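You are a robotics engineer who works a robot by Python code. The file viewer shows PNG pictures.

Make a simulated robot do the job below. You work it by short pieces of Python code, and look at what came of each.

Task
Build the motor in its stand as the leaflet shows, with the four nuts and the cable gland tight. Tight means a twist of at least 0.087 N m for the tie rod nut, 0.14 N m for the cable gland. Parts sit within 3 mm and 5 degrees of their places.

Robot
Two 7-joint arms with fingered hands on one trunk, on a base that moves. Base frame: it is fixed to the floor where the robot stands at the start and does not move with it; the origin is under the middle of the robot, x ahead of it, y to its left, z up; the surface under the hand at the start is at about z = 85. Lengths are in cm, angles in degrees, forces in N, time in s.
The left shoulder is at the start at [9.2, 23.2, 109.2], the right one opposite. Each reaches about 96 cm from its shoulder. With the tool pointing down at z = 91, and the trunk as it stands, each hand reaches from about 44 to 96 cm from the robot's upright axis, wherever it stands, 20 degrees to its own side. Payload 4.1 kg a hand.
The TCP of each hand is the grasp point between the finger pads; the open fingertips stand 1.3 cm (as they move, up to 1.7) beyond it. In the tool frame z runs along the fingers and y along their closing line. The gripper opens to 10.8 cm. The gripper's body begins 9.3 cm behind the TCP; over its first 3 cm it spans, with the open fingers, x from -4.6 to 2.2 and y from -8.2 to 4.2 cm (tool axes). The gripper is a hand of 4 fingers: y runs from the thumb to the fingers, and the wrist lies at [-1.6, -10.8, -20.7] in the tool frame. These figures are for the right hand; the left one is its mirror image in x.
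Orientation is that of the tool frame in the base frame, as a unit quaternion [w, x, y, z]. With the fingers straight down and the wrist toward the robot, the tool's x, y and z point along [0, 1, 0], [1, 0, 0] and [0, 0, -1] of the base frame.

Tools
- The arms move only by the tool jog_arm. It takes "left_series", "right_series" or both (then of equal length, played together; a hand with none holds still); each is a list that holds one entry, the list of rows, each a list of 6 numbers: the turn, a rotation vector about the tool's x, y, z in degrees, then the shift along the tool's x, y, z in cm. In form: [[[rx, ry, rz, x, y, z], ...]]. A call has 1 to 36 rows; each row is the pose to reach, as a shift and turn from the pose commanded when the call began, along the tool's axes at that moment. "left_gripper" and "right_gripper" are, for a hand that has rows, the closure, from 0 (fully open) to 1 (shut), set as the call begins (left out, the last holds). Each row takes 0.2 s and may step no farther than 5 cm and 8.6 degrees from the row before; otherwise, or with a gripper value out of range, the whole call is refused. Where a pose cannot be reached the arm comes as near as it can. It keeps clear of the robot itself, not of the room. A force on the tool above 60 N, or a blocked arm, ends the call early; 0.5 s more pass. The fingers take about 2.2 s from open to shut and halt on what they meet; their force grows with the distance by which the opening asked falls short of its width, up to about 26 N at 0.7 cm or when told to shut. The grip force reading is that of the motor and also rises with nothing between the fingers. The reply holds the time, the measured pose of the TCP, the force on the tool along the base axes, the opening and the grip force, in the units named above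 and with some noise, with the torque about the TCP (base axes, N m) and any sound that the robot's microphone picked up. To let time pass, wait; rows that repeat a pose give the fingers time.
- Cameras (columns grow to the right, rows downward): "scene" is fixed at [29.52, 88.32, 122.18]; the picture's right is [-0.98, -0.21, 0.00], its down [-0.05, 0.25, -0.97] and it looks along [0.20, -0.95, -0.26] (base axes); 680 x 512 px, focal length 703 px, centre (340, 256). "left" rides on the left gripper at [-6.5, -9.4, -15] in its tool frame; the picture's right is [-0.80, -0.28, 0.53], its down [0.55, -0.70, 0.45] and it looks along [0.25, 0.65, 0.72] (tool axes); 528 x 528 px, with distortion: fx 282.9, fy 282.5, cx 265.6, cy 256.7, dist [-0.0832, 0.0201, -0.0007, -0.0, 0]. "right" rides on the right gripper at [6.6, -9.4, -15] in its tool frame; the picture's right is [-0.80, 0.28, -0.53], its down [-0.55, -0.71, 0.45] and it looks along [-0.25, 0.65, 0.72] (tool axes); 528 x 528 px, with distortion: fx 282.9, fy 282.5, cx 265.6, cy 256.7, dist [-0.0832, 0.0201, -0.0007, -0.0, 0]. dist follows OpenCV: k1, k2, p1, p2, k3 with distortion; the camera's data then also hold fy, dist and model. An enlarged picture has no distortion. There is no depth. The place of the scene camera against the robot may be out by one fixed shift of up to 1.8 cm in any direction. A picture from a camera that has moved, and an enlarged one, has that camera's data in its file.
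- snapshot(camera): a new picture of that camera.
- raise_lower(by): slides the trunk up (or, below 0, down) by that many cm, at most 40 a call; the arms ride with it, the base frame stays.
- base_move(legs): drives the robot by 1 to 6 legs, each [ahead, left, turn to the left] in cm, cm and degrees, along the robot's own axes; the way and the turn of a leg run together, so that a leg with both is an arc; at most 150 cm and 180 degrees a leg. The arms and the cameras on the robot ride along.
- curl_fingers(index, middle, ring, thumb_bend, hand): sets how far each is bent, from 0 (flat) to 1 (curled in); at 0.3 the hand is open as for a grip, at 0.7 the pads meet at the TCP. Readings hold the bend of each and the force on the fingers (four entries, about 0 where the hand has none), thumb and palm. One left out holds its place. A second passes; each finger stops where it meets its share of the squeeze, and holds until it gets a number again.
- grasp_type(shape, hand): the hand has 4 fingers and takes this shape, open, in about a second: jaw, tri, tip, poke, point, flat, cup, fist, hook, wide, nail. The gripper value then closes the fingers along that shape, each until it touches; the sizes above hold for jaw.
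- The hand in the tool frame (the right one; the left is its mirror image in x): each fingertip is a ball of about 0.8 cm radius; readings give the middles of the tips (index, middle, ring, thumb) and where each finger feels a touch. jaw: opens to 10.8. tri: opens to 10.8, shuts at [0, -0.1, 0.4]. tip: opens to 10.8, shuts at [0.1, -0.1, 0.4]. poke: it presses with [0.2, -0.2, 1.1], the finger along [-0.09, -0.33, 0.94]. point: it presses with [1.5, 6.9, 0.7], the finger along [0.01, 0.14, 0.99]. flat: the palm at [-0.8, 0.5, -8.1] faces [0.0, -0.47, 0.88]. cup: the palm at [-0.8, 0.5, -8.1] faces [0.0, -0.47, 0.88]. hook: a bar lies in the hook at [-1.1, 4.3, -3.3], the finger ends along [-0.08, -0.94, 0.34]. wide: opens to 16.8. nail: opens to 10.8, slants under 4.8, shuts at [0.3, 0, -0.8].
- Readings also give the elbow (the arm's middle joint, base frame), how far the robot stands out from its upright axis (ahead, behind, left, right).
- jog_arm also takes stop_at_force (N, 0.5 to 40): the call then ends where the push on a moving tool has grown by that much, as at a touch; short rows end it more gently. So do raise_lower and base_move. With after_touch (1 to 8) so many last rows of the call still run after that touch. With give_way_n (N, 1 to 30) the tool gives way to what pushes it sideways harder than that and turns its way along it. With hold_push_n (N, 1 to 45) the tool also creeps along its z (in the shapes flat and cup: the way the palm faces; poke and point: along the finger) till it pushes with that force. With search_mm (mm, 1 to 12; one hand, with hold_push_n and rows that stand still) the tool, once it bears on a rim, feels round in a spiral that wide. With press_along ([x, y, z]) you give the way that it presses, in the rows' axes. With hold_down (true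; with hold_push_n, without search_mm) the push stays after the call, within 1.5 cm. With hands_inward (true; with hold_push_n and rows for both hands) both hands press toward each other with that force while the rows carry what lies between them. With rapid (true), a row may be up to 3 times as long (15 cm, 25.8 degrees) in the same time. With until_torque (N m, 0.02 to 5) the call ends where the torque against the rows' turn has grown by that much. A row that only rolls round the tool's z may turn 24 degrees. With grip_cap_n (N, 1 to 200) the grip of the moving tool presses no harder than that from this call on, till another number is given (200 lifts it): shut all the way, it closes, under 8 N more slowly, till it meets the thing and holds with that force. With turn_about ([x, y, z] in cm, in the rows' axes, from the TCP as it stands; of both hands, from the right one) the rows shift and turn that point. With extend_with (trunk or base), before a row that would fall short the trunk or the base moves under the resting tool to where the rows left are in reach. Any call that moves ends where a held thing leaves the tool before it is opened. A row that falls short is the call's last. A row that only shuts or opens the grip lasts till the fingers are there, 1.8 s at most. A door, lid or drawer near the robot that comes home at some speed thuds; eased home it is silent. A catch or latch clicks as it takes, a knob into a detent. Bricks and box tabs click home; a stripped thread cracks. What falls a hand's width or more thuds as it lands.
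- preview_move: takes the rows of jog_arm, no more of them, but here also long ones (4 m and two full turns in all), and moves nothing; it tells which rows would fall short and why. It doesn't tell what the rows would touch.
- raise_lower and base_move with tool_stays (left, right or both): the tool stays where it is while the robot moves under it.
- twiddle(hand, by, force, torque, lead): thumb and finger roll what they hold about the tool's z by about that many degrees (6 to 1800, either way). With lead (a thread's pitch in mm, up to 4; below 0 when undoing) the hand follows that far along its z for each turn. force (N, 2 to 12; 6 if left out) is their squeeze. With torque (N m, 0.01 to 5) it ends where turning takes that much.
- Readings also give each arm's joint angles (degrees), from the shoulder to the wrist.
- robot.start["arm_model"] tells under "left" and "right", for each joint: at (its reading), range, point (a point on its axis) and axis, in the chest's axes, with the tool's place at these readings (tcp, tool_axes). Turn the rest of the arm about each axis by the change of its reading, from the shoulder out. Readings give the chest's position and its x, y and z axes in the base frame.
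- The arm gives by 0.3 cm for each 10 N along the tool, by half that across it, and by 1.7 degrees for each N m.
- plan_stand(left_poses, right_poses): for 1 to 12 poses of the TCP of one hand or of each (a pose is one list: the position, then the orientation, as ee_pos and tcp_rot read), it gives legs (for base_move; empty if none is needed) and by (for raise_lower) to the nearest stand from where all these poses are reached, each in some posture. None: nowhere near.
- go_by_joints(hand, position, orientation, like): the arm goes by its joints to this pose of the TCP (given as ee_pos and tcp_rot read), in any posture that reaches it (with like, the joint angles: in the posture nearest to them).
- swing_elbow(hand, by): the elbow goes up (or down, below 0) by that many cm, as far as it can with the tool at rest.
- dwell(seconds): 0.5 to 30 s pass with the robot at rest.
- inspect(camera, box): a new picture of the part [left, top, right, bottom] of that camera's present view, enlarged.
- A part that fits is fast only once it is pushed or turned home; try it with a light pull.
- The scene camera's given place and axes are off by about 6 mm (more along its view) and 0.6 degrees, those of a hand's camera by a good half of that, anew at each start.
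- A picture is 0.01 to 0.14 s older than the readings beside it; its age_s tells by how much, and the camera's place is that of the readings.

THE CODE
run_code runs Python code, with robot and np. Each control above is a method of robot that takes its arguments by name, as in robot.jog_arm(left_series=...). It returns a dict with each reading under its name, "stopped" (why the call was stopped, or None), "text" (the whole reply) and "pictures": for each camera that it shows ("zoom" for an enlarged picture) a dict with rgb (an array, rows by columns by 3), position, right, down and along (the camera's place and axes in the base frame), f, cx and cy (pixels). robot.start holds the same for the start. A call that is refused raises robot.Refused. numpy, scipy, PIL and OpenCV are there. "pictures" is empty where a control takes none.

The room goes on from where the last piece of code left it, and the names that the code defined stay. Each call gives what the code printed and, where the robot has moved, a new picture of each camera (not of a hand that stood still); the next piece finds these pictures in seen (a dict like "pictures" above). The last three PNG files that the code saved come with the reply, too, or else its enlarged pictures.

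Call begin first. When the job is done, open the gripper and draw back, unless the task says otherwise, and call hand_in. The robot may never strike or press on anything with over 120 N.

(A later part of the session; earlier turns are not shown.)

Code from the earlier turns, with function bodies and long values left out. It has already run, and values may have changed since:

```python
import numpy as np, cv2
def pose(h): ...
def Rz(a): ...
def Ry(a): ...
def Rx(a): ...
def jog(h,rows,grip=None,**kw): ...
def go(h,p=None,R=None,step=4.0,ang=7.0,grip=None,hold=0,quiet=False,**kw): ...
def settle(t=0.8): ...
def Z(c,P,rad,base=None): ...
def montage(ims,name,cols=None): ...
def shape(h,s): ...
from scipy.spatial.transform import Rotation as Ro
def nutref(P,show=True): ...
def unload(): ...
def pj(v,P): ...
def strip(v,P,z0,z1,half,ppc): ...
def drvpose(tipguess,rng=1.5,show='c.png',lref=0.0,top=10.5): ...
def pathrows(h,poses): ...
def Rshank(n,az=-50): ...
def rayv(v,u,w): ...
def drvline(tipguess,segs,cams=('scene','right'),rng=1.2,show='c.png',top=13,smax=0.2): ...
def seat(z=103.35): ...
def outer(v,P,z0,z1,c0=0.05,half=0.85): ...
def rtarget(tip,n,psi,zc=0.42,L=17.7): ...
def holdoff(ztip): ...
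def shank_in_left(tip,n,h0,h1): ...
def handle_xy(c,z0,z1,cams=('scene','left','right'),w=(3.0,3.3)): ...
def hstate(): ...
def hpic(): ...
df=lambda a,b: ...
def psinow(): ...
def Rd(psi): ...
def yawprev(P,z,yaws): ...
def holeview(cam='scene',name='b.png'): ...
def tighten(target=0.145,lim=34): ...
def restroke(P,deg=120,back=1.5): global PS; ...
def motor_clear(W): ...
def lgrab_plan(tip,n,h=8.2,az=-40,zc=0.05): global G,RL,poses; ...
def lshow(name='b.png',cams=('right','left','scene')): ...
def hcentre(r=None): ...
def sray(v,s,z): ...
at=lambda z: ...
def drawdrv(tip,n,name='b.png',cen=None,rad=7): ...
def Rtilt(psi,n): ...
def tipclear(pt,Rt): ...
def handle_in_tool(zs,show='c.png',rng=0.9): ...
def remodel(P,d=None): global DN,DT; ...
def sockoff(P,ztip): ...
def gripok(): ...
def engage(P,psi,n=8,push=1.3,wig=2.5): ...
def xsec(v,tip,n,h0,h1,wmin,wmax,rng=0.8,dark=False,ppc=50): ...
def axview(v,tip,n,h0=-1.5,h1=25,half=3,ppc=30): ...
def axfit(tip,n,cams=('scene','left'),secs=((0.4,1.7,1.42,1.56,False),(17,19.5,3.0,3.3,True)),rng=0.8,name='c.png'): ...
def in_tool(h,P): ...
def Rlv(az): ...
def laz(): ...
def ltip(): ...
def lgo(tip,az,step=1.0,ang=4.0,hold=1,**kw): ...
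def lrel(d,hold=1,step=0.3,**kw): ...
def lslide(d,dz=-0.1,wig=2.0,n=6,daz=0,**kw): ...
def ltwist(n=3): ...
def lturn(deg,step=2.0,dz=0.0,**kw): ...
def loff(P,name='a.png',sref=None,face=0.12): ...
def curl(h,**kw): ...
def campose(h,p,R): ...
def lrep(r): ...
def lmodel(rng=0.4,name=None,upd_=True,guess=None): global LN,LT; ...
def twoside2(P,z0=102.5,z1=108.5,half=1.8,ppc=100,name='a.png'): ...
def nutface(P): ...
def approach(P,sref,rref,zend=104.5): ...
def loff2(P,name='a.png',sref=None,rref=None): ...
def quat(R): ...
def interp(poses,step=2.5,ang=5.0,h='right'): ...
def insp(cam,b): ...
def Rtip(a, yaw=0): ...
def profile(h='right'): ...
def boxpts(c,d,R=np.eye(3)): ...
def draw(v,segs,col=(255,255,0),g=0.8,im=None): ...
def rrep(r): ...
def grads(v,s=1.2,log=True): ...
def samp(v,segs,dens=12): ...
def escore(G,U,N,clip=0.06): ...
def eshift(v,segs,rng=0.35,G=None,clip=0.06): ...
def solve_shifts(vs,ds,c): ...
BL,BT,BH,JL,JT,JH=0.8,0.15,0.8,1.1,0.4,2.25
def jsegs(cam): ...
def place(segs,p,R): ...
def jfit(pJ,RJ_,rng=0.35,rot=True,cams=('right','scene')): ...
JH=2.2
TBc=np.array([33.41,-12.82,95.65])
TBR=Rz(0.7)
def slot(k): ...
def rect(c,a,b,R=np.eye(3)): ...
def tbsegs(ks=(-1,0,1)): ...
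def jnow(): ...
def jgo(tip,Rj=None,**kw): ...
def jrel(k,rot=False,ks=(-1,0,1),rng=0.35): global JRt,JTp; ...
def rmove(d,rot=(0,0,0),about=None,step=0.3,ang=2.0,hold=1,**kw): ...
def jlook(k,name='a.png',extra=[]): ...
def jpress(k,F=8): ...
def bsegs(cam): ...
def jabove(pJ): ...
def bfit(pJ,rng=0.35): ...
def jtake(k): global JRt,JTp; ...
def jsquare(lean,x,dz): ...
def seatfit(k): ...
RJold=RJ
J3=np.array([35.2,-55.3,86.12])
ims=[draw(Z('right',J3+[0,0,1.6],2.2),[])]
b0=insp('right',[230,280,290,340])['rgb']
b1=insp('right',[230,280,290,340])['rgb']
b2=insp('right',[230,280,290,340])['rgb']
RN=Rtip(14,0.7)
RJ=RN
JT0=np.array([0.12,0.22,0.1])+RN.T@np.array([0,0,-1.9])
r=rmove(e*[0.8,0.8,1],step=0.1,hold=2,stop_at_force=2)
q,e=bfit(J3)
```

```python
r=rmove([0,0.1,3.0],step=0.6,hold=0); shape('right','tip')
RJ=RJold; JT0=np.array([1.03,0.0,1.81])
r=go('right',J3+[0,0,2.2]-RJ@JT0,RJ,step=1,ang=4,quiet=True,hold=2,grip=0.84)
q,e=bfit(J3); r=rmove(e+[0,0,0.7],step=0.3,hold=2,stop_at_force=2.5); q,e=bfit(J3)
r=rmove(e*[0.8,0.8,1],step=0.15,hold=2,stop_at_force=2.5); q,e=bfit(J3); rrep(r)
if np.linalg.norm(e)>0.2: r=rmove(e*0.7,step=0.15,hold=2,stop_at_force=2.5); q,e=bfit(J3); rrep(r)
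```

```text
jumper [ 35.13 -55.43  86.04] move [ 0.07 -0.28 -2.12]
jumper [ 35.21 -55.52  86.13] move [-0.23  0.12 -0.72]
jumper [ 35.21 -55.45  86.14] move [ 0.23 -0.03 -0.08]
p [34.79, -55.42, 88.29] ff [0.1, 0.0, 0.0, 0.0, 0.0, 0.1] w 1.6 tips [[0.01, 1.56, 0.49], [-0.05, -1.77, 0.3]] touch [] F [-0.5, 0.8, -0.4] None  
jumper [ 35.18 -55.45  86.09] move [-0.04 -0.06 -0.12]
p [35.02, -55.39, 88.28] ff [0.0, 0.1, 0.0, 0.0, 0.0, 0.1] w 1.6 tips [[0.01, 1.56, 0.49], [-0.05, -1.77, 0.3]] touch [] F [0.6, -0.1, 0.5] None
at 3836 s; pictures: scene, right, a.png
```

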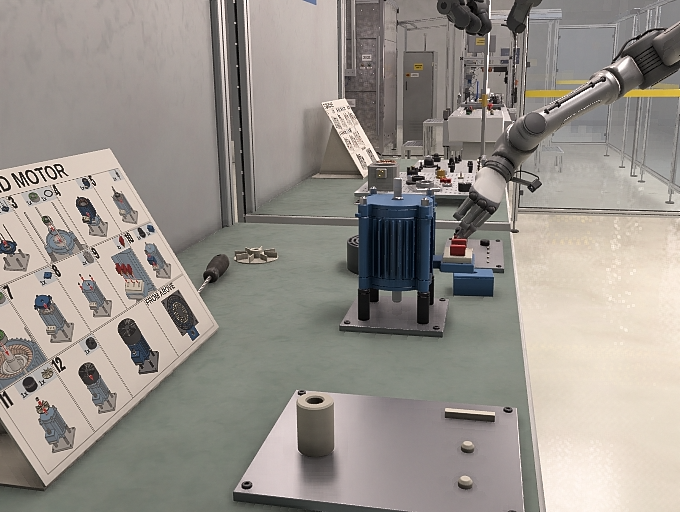

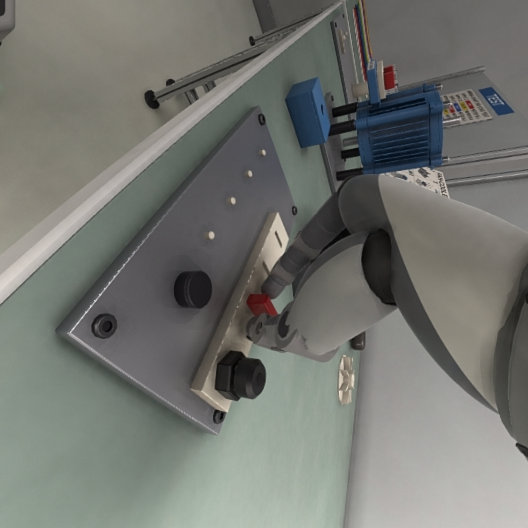

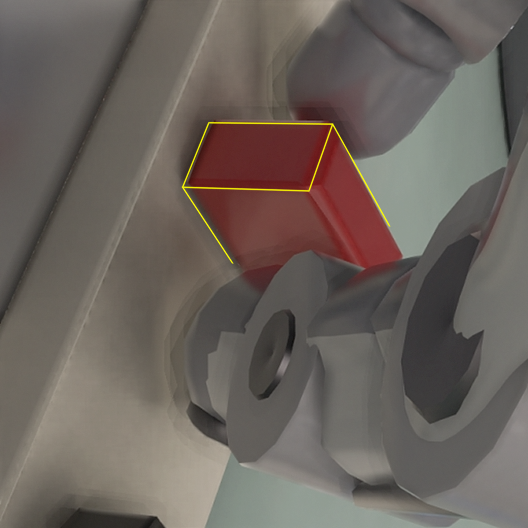

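```python
r=jog('right',[[0]*6],grip=1.0,grip_cap_n=6); r=settle(0.5); rrep(r)
r=rmove([0,0,1.6],step=0.3,hold=0,stop_at_force=8); r=rmove([-0.04,3.6,0],step=0.8,hold=0); r=rmove([0,0,-0.45],step=0.2,hold=2); rrep(r)
JTp=JT0.copy(); JRt=RJ.T@TBR
def trayrel(S,rng=0.3):
    pJ,Rj=jnow(); v=Z('right',S+[0,0,0.6],2.4); s1,a=eshift(v,place(jsegs('right'),pJ,Rj),rng); s2,b=eshift(v,[rect(S,0.87,0.23,TBR)],rng,clip=0.04)
    im=draw(v,place(jsegs('right'),pJ+s1,Rj)); montage([draw(v,[rect(S+s2,0.87,0.23,TBR)],(0,255,255),im=im)],'a.png',1)
    d=(pJ+s1)-(S+s2); ry=S-np.array(v['position']); ry/=np.linalg.norm(ry); d0=pJ-S; t=-(ry[[0,2]]@(d-d0)[[0,2]])/(ry[[0,2]]@ry[[0,2]]); d=d+t*ry; print('model',d0,'seen',d); return d
S2=np.array([35.15,-51.78,86.8]); d=trayrel(S2)
```

```text
p [34.99, -55.37, 88.3] ff [6.2, 0.0, 0.0, 0.1, 4.4, 0.1] w 0.21 tips [[0.04, 0.83, 0.54], [0.0, -1.21, 0.31]] touch [[0.2, 0.5, 0.82], [0.08, -0.48, 0.32]] F [0.7, -0.2, 1.6] None  
p [34.89, -51.91, 89.18] ff [4.0, 0.0, 0.1, 0.0, 4.0, 0.0] w 0.13 tips [[0.14, 0.79, 0.44], [0.0, -1.21, 0.31]] touch [[0.1, 0.32, 0.48], [0.09, -0.54, 0.39]] F [-0.5, -0.3, -0.1] None  
model [-0.06 -0.13  0.31] seen [-0.24 -0.14  0.07]
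at 3843 s; pictures: scene, right, a.png
```

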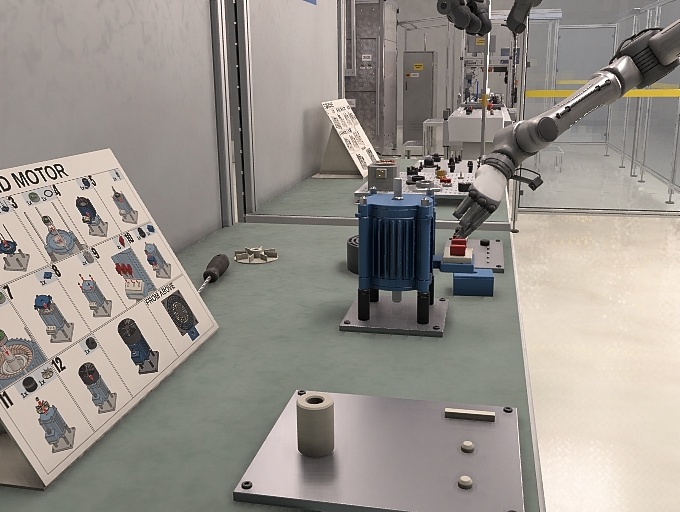

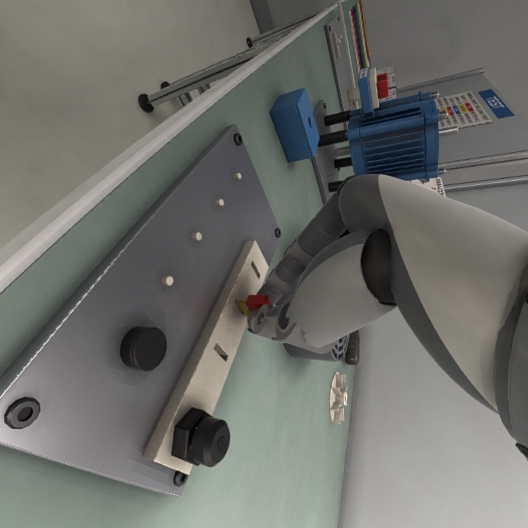

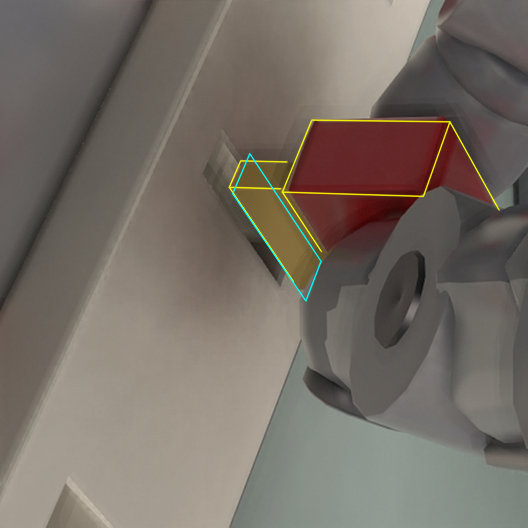

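```python
r=rmove([0.0,0.18,-0.08],step=0.1,hold=2); rrep(r)
im=draw(Z('right',S2+[0,0,0.6],2.0),[])
r=rmove([0,0,-0.6],step=0.1,hold=0,stop_at_force=2); r=settle(0.5); rrep(r)
montage([im,draw(Z('right',S2+[0,0,0.6],2.0),[])],'a.png',2)
```

```text
p [35.09, -51.79, 89.14] ff [3.7, 0.0, 0.1, 0.0, 3.6, 0.0] w 0.18 tips [[0.14, 0.79, 0.44], [0.0, -1.21, 0.31]] touch [[0.14, 0.25, 0.45], [0.08, -0.56, 0.39]] F [-0.2, 0.6, -0.5] None  
p [35.04, -51.6, 89.03] ff [4.0, 0.0, 0.0, 0.1, 4.2, 0.1] w 0.17 tips [[0.14, 0.79, 0.44], [0.0, -1.21, 0.31]] touch [[0.1, 0.3, 0.52], [0.09, -0.47, 0.44]] F [0.0, 0.2, 1.2] None
at 3846 s; pictures: scene, a.png
```

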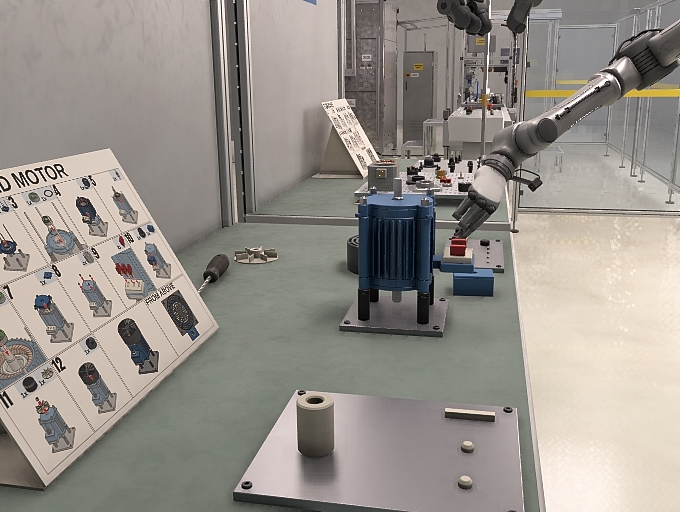

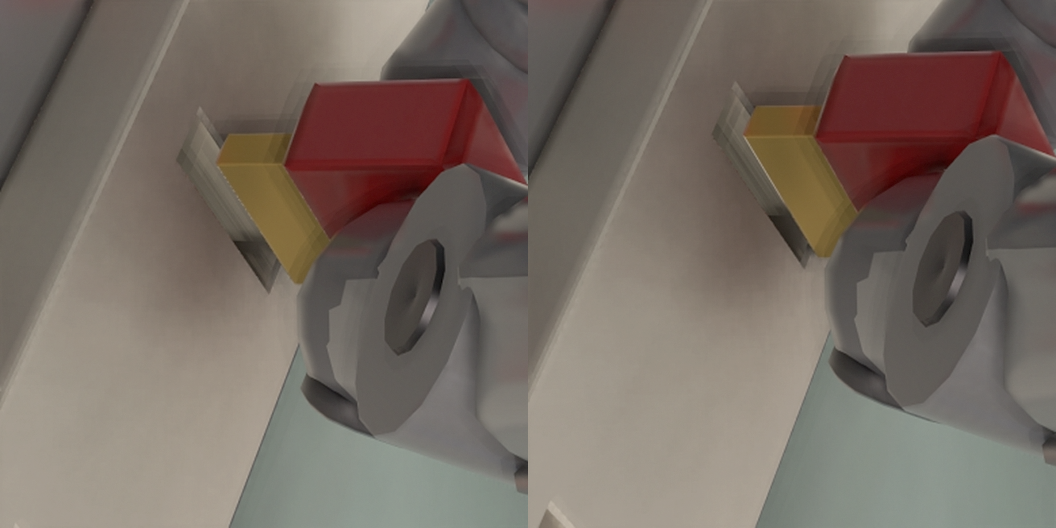

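```python
r=rmove([0,0,0.55],step=0.2,hold=0); r=rmove([-0.26,-0.13,0],step=0.1,hold=2); rrep(r)
im=draw(Z('right',S2+[0,0,0.6],2.0),[])
r=rmove([0,0,-0.6],step=0.1,hold=0,stop_at_force=2); r=settle(0.5); rrep(r)
montage([im,draw(Z('right',S2+[0,0,0.6],2.0),[])],'a.png',2)
```

```text
p [34.72, -51.82, 89.67] ff [3.9, 0.0, 0.1, 0.0, 3.9, 0.1] w 0.27 tips [[0.14, 0.79, 0.44], [0.0, -1.21, 0.31]] touch [[0.21, 0.14, 0.46], [0.11, -0.51, 0.26]] F [-0.8, 0.2, -1.0] None  
p [34.83, -51.81, 88.86] ff [4.1, 0.0, 0.1, 0.1, 3.8, 0.0] w 0.19 tips [[0.14, 0.79, 0.44], [0.0, -1.21, 0.31]] touch [[0.07, 0.31, 0.43], [0.12, -0.57, 0.18]] F [-0.2, 0.8, -0.2] None
at 3851 s; pictures: scene, right, a.png
```

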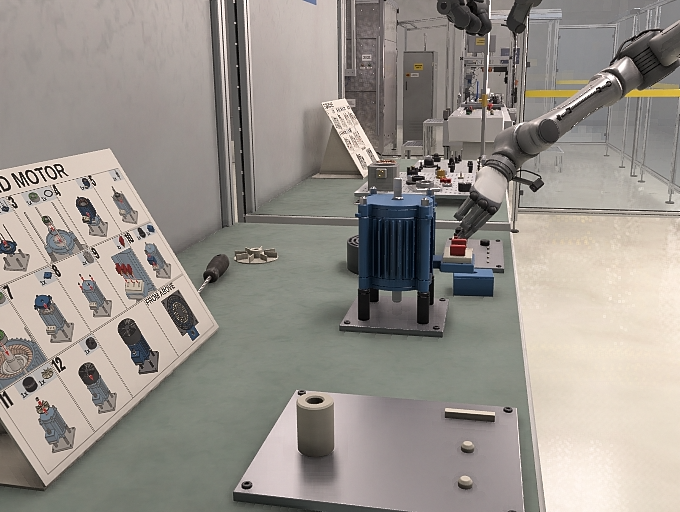

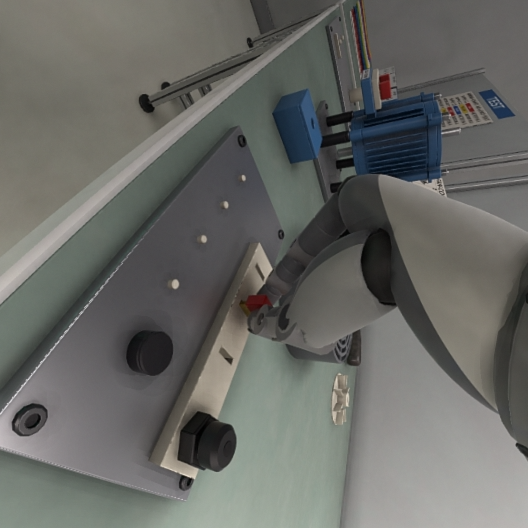

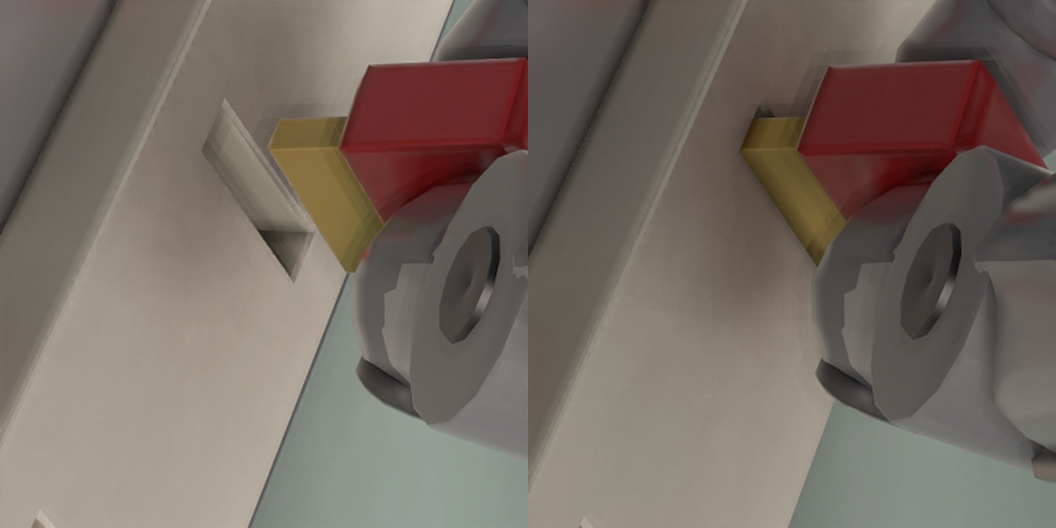

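```python
r=rmove([0,0,-0.3],step=0.1,hold=0,stop_at_force=2); r=jog('right',[[0]*6],grip=0.85); r=rmove([-0.5,0,2.5],step=0.6,hold=0)
shape('right','nail')
RN=Rx(3)@Rtip(14,0.7); RJ=RN; JT0=np.array([0.12,0.2,0.1])+RN.T@np.array([0,0,-1.9]); J3=np.array([35.15,-51.78,86.12])
r=go('right',J3+[0,0,1.5]-RJ@JT0,RJ,step=0.7,ang=4,quiet=True,hold=3,grip=0.90,grip_cap_n=5)
q,e=bfit(J3); r=rmove(e+[0,0,0.55],step=0.2,hold=2,stop_at_force=2); q,e=bfit(J3); rrep(r)
r=rmove(e*[0.8,0.8,1]+[0,0,-0.05],step=0.1,hold=2,stop_at_force=2); q,e=bfit(J3); rrep(r)
```

```text
jumper [ 35.09 -51.87  86.09] move [-0.2  -0.09 -1.32]
jumper [ 35.11 -51.81  86.09] move [ 0.29  0.09 -0.67]
p [34.9, -52.09, 88.78] ff [0.0, 0.0, 0.0, 0.1, 0.0, 0.0] w 1.02 tips [[0.27, 1.3, -0.7], [0.11, -1.43, -0.89]] touch [] F [0.6, 0.1, 0.7] None  
jumper [ 35.12 -51.88  86.1 ] move [0.02 0.03 0.21]
p [35.19, -52.11, 87.91] ff [0.1, 0.1, 0.0, 0.0, 0.0, 0.1] w 1.02 tips [[0.27, 1.3, -0.7], [0.11, -1.43, -0.89]] touch [] F [-0.1, -0.2, -0.2] None
at 3861 s; pictures: scene, right, a.png
```

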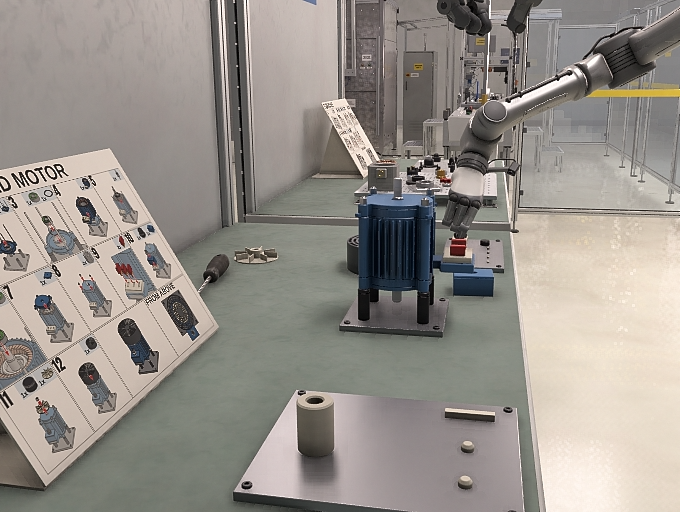

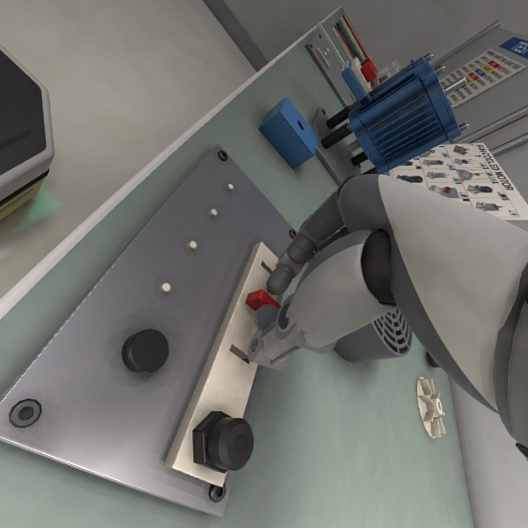

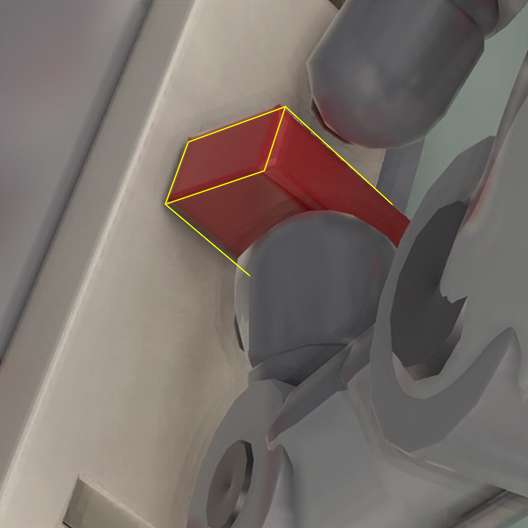

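```python
r=rmove([0.0,0.0,0.13],step=0.07,hold=2); q,e=bfit(J3)
r=jog('right',[[0]*6],grip=1.0,grip_cap_n=5); r=settle(0.8); rrep(r); r=settle(0.5); rrep(r); print(r['right_mean force'])
montage([draw(Z('right',J3+[0,0,1.6],2.0),[]),draw(Z('right',J3+[0,0,1.6],2.0),place(bsegs('right'),q,TBR))],'b.png',2)
```

```text
jumper [ 35.04 -51.86  86.04] move [-0.2   0.01  0.03]
p [35.3, -52.05, 88.07] ff [5.1, 0.1, 0.0, 0.1, 5.0, 0.0] w 0.05 tips [[0.31, 0.85, -0.71], [0.18, -0.84, -0.8]] touch [[0.08, 0.42, -0.12], [-0.23, -0.26, -0.11]] F [-0.5, 0.2, 1.0] None  
p [35.3, -52.05, 88.07] ff [5.0, 0.0, 0.1, 0.0, 5.0, 0.0] w 0.05 tips [[0.31, 0.85, -0.71], [0.18, -0.84, -0.8]] touch [[-0.01, 0.39, -0.14], [-0.19, -0.33, -0.04]] F [1.0, -0.2, 1.6] None  
[-0.32, -0.24, 1.11]
at 3865 s; pictures: scene, right, a.png, b.png
```

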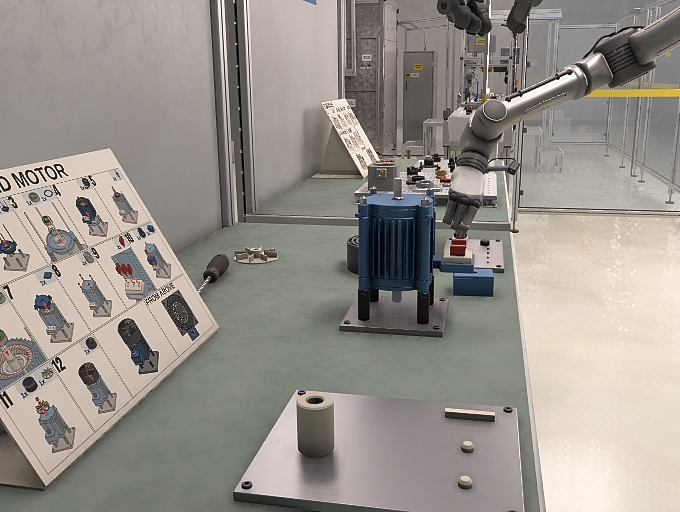

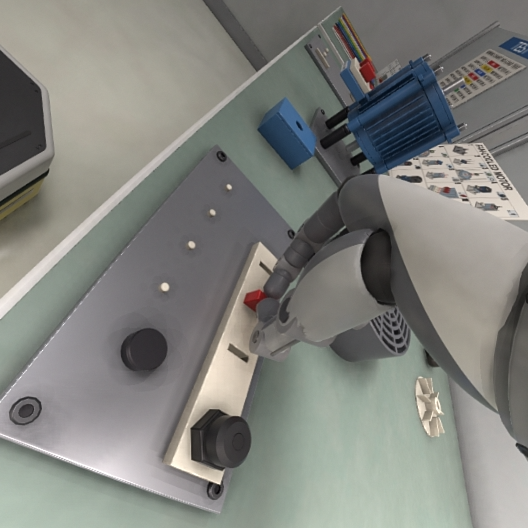

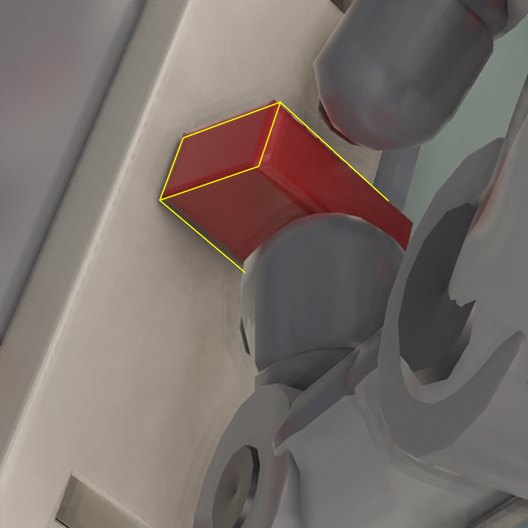

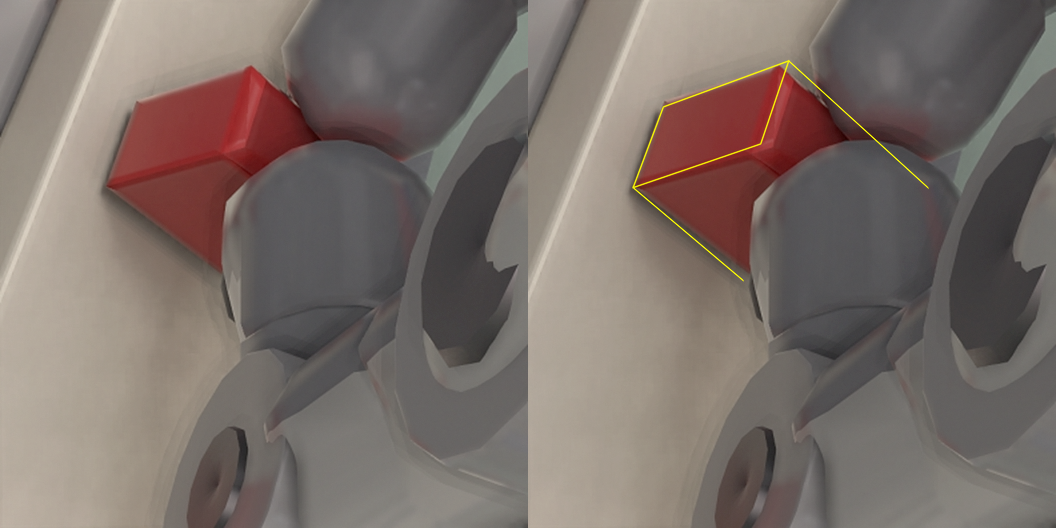

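```python
r=rmove([0,0,1.5],step=0.75,hold=1); rrep(r)
b0=insp('right',[230,280,290,340])['rgb']
r=settle(2); rrep(r)
b1=insp('right',[230,280,290,340])['rgb']; montage([b0,b1],'b.png',2)
JTp=JT0.copy(); JRt=RJ.T@TBR
```

```text
p [35.19, -52.01, 89.68] ff [3.4, 0.0, 0.1, 0.0, 3.3, 0.0] w 0.07 tips [[0.31, 0.85, -0.71], [0.18, -0.84, -0.8]] touch [[-0.09, 0.57, -0.04], [-0.32, -0.26, -0.15]] F [0.2, -0.1, 0.8] None  
p [35.18, -52.02, 89.67] ff [3.0, 0.0, 0.0, 0.0, 3.1, 0.1] w 0.05 tips [[0.24, 0.82, -0.72], [0.18, -0.84, -0.8]] touch [[-0.07, 0.52, -0.08], [-0.18, -0.25, -0.11]] F [-1.1, 0.1, -0.8] None
at 3868 s; pictures: scene, right, b.png
```

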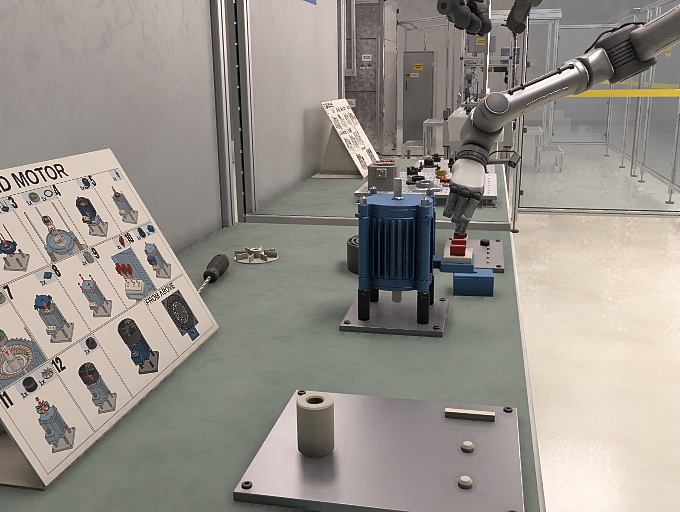

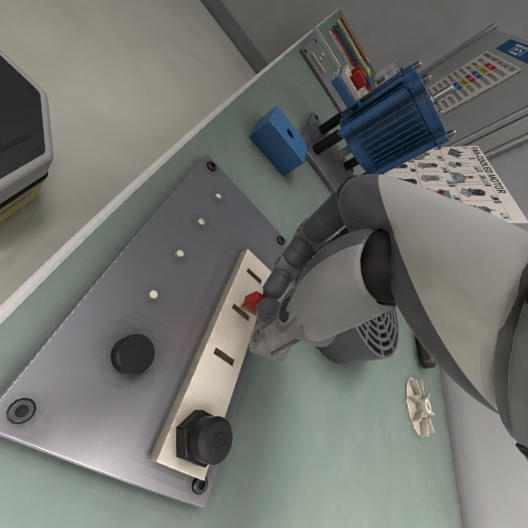

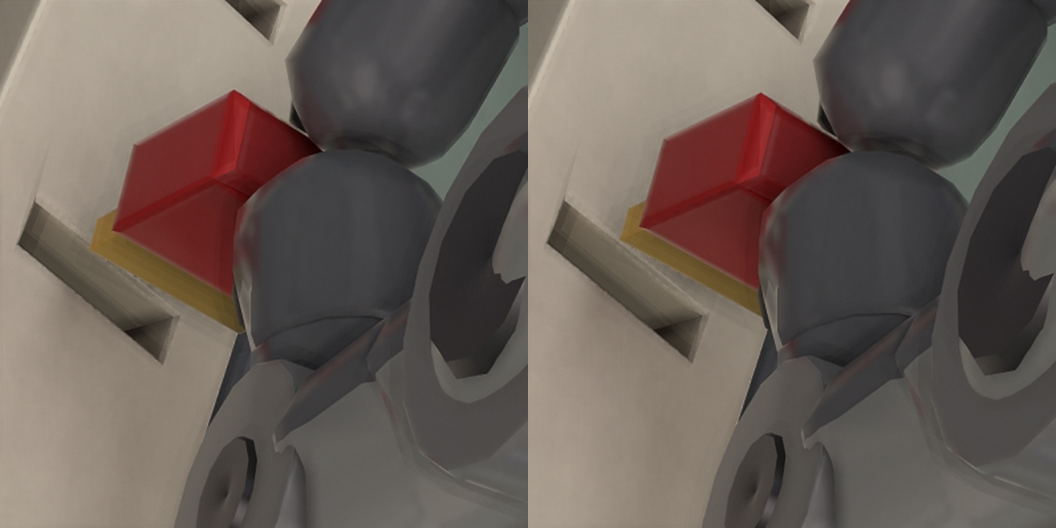

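```python
p,R=pose('right')
W=[(np.array([33,-47,96.]),RJ),(np.array([31,-24,102.]),RJ),(slot(0)+[-1.2,0,3.2]-RJ@JT0,RJ),(slot(0)+[-0.3,0,2.2]-RJ@JT0,RJ)]
ps=interp(W,2.0,5); print(len(ps)); r=jog('right',pathrows('right',ps+[ps[-1]]*2),stop_at_force=None) if False else jog('right',pathrows('right',ps+[ps[-1]]*2)); rrep(r)
def jsegs(cam):
    if cam=='right':
        return [np.array(s,float) for s in ([[-JL,-JT,BH],[-JL,JT,BH],[-JL,JT,JH],[-JL,-JT,JH],[-JL,-JT,BH]],[[-BL,BT,0.25],[-BL,BT,0],[-BL,-BT,0],[0.6,-BT,0]],[[-JL,-JT,BH],[0.0,-JT,BH]],[[-JL,JT,JH],[-0.2,JT,JH]])]
    return [np.array(s,float) for s in ([[BL,BT,0.7],[BL,BT,0],[-BL,BT,0],[-BL,BT,0.7]],[[-JL,JT,JH-0.2],[-JL,JT,BH],[JL,JT,BH],[JL,JT,JH]])]
pJ,Rj=jfit(jnow()[0]+[0,-0.15,0],Rz(6)@Rx(-5)@TBR,rng=0.5); pJ,Rj=jfit(pJ,Rj,rng=0.2); montage(jfit.ims,'a.png',2)
```

```text
24
p [33.35, -12.98, 99.87] ff [2.9, 0.0, 0.1, 0.0, 2.9, 0.0] w 0.05 tips [[0.25, 0.96, -0.72], [0.18, -0.84, -0.8]] touch [[-0.19, 0.5, 0.01], [-0.32, -0.27, 0.02]] F [-0.2, 0.2, 0.8] None  
jumper [ 33.69 -12.69  97.73] res 0.20 rot [ -0.74 -13.49   6.08] [0.224, 0.244]
jumper [ 33.75 -12.65  97.72] res 0.17 rot [  1.16 -17.6    6.82] [0.245, 0.245]
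at 3874 s; pictures: scene, right, a.png
```

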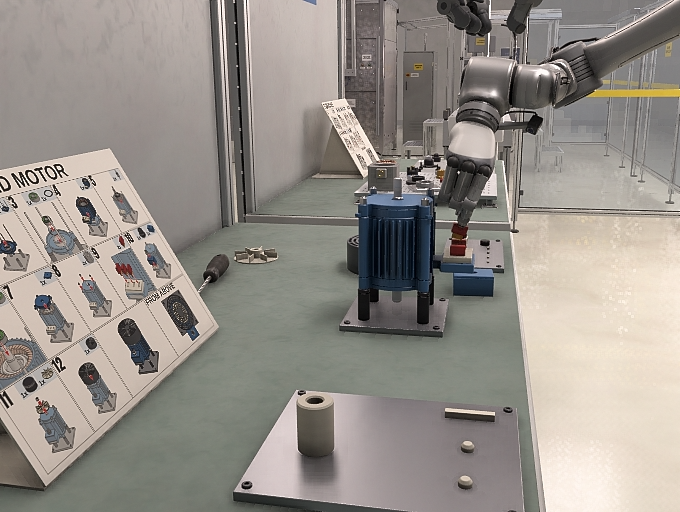

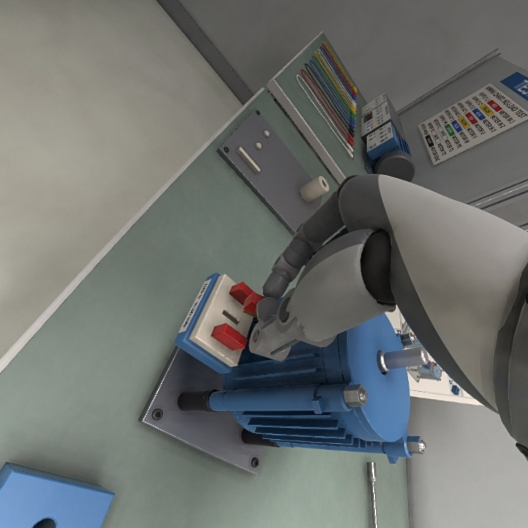

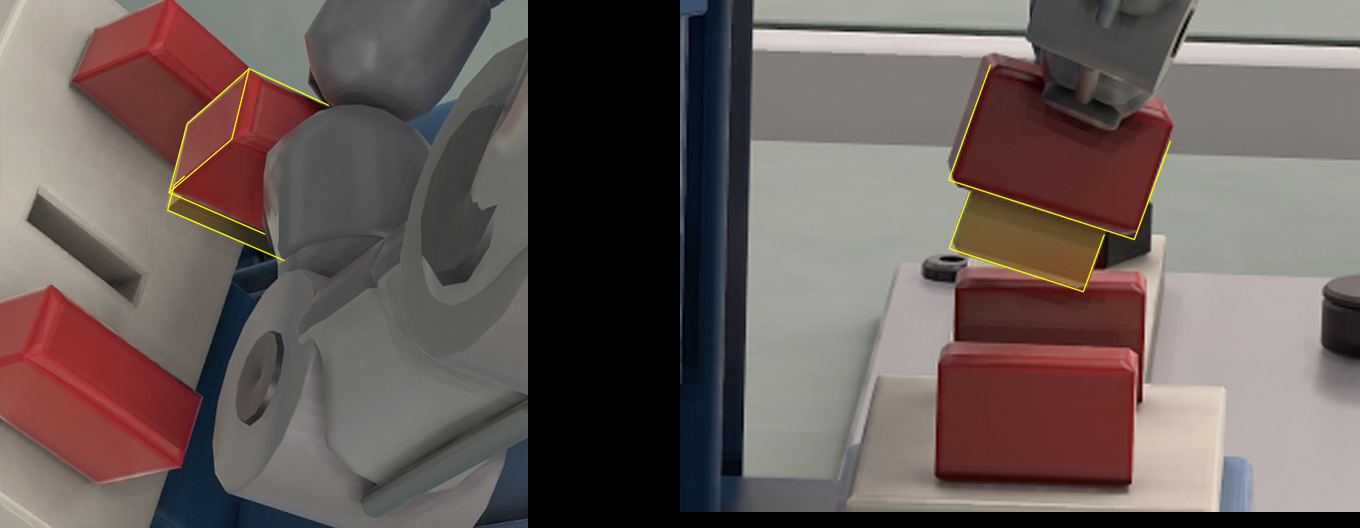

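```python
p,R=pose('right'); JTp=R.T@(pJ-p); JRt=R.T@Rj; print(JTp)
def jsq(Rt,x,dz,**kw):
    Rj=jnow()[1]; rot=np.degrees(Ro.from_matrix(Rt@Rj.T).as_rotvec()); return rmove([-x[0],-x[1],dz],rot=rot,about=JTp,hold=2,stop_at_force=2.5)
x=jrel(0,ks=[0],rng=0.2)
r=jsq(TBR@Ry(-9),x,-0.5); rrep(r); x=jrel(0,rot=True,ks=[0],rng=0.3)
```

```text
[0.13 0.21 2.2 ]
jumper [ 33.74 -12.65  97.72] res 0.18 rot [  1.16 -17.6    6.82] [0.245, 0.245]
  blade - slot [0.35 0.   2.14] res 0.06 block shifts [array([-0.17,  0.1 , -0.  ]), array([ 0.06,  0.03, -0.06])]
p [33.27, -12.98, 99.47] ff [3.3, 0.0, 0.1, 0.1, 3.2, 0.0] w 0.05 tips [[0.29, 0.76, -0.69], [0.18, -0.84, -0.8]] touch [[-0.23, 0.37, 0.0], [-0.32, -0.32, 0.03]] F [-0.6, 0.0, -0.6] None  
jumper [ 33.39 -12.49  97.45] res 0.11 rot [ 3.66 -9.93 -1.62] [0.245, 0.245]
  blade - slot [ 0.05 -0.09  2.28] res 0.23 block shifts [array([-0.53,  0.19, -0.12]), array([ 0.16,  0.15, -0.44])]
at 3876 s; pictures: scene, right, a.png
```

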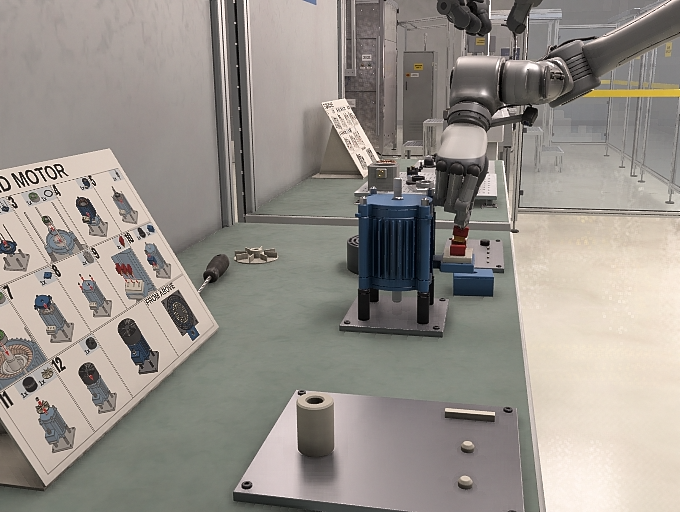

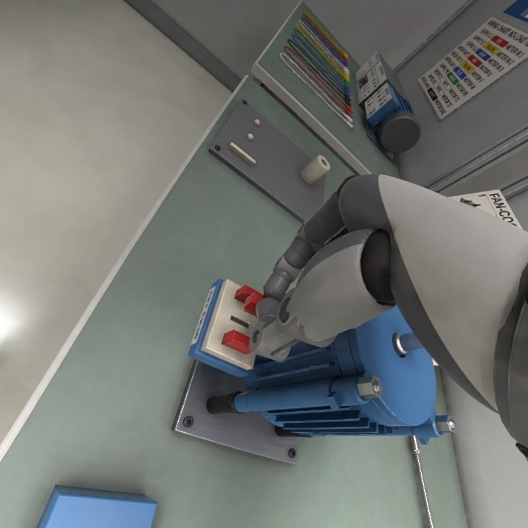

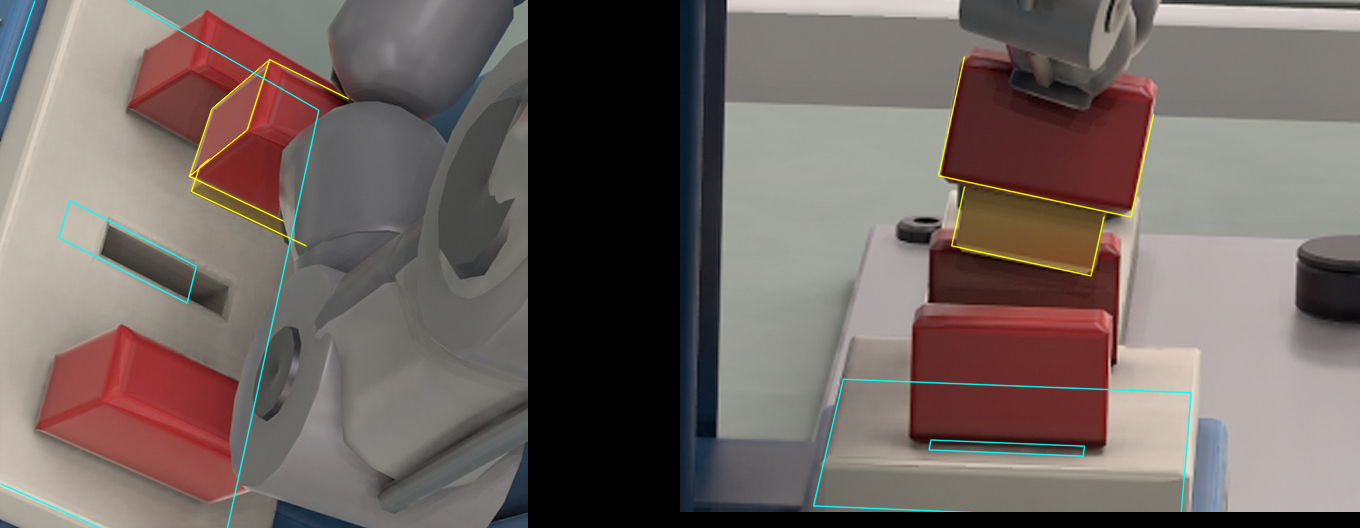

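```python
def nbsegs():
    out=[rect(slot(0),0.87,0.23,TBR)[[2,3,0,1]]]
    for k in (-1,1): out+=place([np.array([[-JL,-JT,BH],[-JL,JT,BH],[-JL,JT,JH],[-JL,-JT,JH],[-JL,-JT,BH]])],slot(k)+[0.0,0,-0.68],TBR)
    out.append(rect(TBc,2.02,2.93,TBR)[[3,0]]); return out
def jrel0(rot=False,rng=0.25,low=False):
    global JTp,JRt,jsegs
    old=jsegs
    if low: jsegs=lambda cam: old(cam) if cam=='right' else [np.array(s,float) for s in ([[-JL,JT,JH-0.15],[-JL,JT,1.25]],[[JL,JT,1.1],[JL,JT,JH-0.1]],[[JL-0.1,-JT,JH],[0.65,-JT,JH]],[[-JL+0.1,-JT,JH],[-0.65,-JT,JH]])]
    try: pJ,Rj=jfit(*jnow(),rot=rot,rng=rng); js=jsegs
    finally: jsegs=old
    p,R=pose('right'); JTp=R.T@(pJ-p); JRt=R.T@Rj
    v=Z('right',TBc+[0,0,0.5],3.6); sh=[eshift(v,nbsegs(),0.3,clip=0.05)[0],np.array([0.04,0,0.05])]
    x,res=solve_shifts(jfit.vs,[p_-(slot(0)+s) for p_,s in zip(jfit.ps,sh)],slot(0))
    montage([draw(jfit.vs[0],[q+sh[0] for q in nbsegs()],(0,255,255),im=jfit.ims[0]),jfit.ims[1]],'a.png',2)
    print('  blade - slot',x,'res %.2f'%res,'shift',np.round(sh[0],2),'JTp',JTp); return x
x=jrel0(); r=jsq(TBR@Ry(-9),x,-0.7); rrep(r); x=jrel0(rot=True,low=False if jnow()[0][2]>96.95 else True)
```

```text
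jumper [ 33.39 -12.49  97.45] res 0.11 rot [ 3.66 -9.93 -1.62] [0.245, 0.245]
  blade - slot [0.03 0.22 1.77] res 0.01 shift [-0.13  0.1   0.02] JTp [0.11 0.43 2.03]
p [33.24, -12.97, 98.91] ff [3.4, 0.0, 0.0, 0.0, 3.3, 0.0] w 0.05 tips [[0.29, 0.76, -0.69], [0.18, -0.84, -0.8]] touch [[-0.18, 0.54, 0.06], [-0.3, -0.3, -0.01]] F [-0.1, -0.1, 0.6] None  
jumper [ 33.37 -12.68  96.62] res 0.12 rot [-0.07 -8.94 -0.08] [0.244, 0.245]
  blade - slot [0.02 0.1  0.96] res 0.04 shift [-0.16  0.04 -0.04] JTp [0.07 0.37 2.28]
at 3877 s; pictures: scene, right, a.png
```

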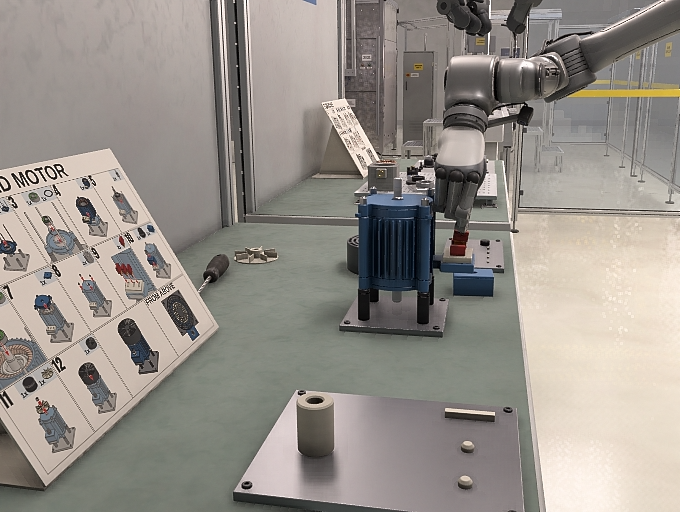

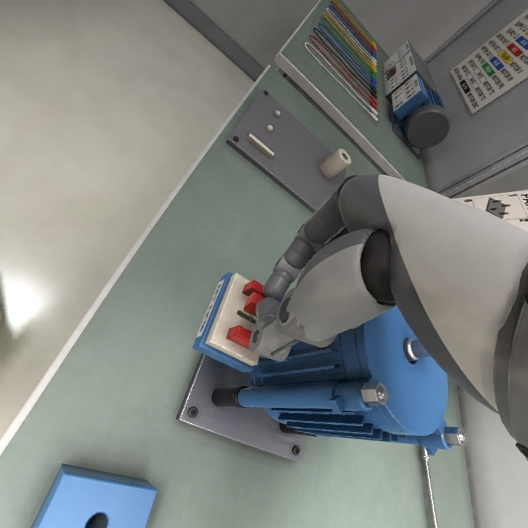

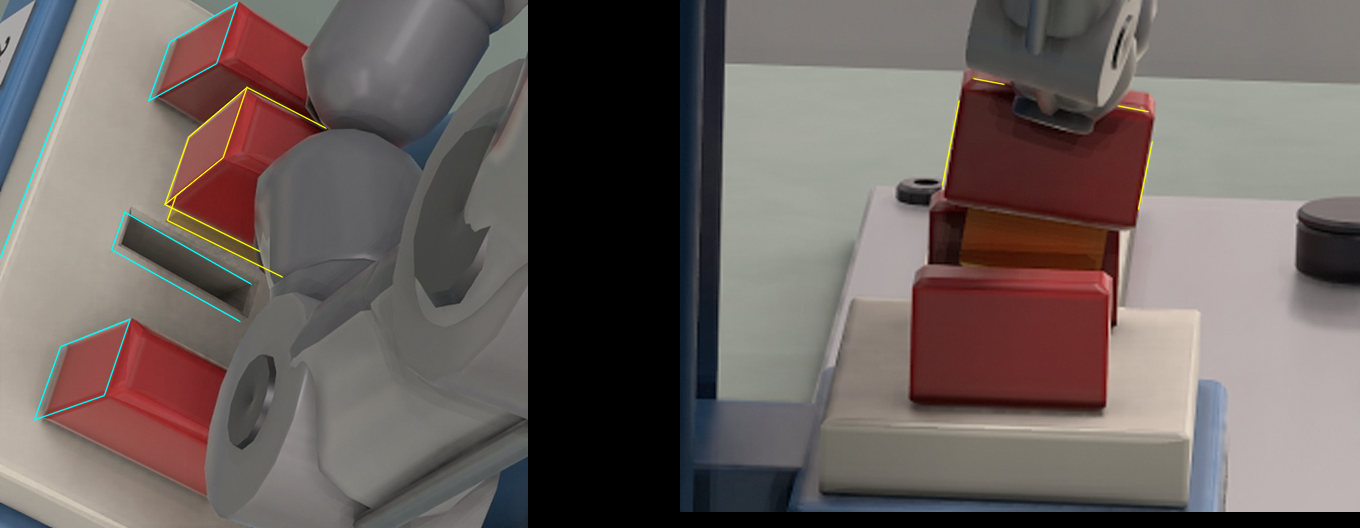

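```python
def jrel0(rot=False,rng=0.25):
    global JTp,JRt,jsegs
    old=jsegs; zt=jnow()[0][2]
    sc=[[[-JL,JT,JH-0.15],[-JL,JT,1.25]],[[JL,JT,1.1],[JL,JT,JH-0.1]],[[JL-0.15,-JT+0.05,JH],[0.65,-JT+0.05,JH]],[[-JL+0.15,-JT+0.05,JH],[-0.75,-JT+0.05,JH]],[[JL-0.15,JT,JH-0.08],[0.65,JT,JH-0.08]]]
    if zt>96.3: sc.append([[-JL,JT,BH],[JL,JT,BH]])
    elif zt>95.95: sc.append([[0.2,JT,BH],[JL,JT,BH]])
    jsegs=lambda cam: old(cam) if cam=='right' else [np.array(s,float) for s in sc]
    try: pJ,Rj=jfit(*jnow(),rot=rot,rng=rng)
    finally: jsegs=old
    p,R=pose('right'); JTp=R.T@(pJ-p); JRt=R.T@Rj
    v=Z('right',TBc+[0,0,0.5],3.6); s0=eshift(v,nbsegs(),0.3,clip=0.05)[0]
    sl=[slot(0)+np.array([[0.5,-0.22,0],[-0.86,-0.22,0],[-0.86,0.22,0],[-0.6,0.22,0]])@TBR.T]
    s1=s0+eshift(jfit.vs[0],[q+s0 for q in sl],0.1,clip=0.08)[0]; sh=[s1,np.array([0.04,0,0.05])]
    x,res=solve_shifts(jfit.vs,[p_-(slot(0)+s) for p_,s in zip(jfit.ps,sh)],slot(0))
    montage([draw(jfit.vs[0],[q+s1 for q in sl],(0,255,255),im=jfit.ims[0]),jfit.ims[1]],'a.png',2)
    print('  blade - slot',x,'res %.2f'%res,'shift',np.round(s0,2),np.round(s1,2),'JTp',JTp); return x
x=jrel0(rng=0.3)
r=rmove([-x[0]*0.9,-x[1]*0.9,0.6-x[2]],step=0.15,hold=2,stop_at_force=2.5); rrep(r); x=jrel0(rng=0.15)
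```

```text
jumper [ 33.32 -12.76  96.77] res 0.16 rot [-0.07 -8.94 -0.08] [0.244, 0.237]
  blade - slot [-0.03 -0.05  1.09] res 0.01 shift [-0.17  0.07 -0.02] [-0.17  0.11  0.01] JTp [0.1  0.3  2.13]
p [33.24, -13.03, 98.39] ff [3.3, 0.0, 0.0, 0.0, 3.3, 0.1] w 0.05 tips [[0.29, 0.76, -0.69], [0.18, -0.84, -0.8]] touch [[-0.24, 0.54, 0.01], [-0.35, -0.28, -0.12]] F [0.7, 0.1, -0.2] None  
jumper [ 33.4  -12.99  96.18] res 0.15 rot [-0.07 -8.94 -0.08] [0.229, 0.244]
  blade - slot [ 0.05 -0.18  0.53] res 0.01 shift [-0.16 -0.03 -0.1 ] [-0.16  0.02 -0.06] JTp [0.02 0.13 2.21]
at 3879 s; pictures: scene, right, a.png
```

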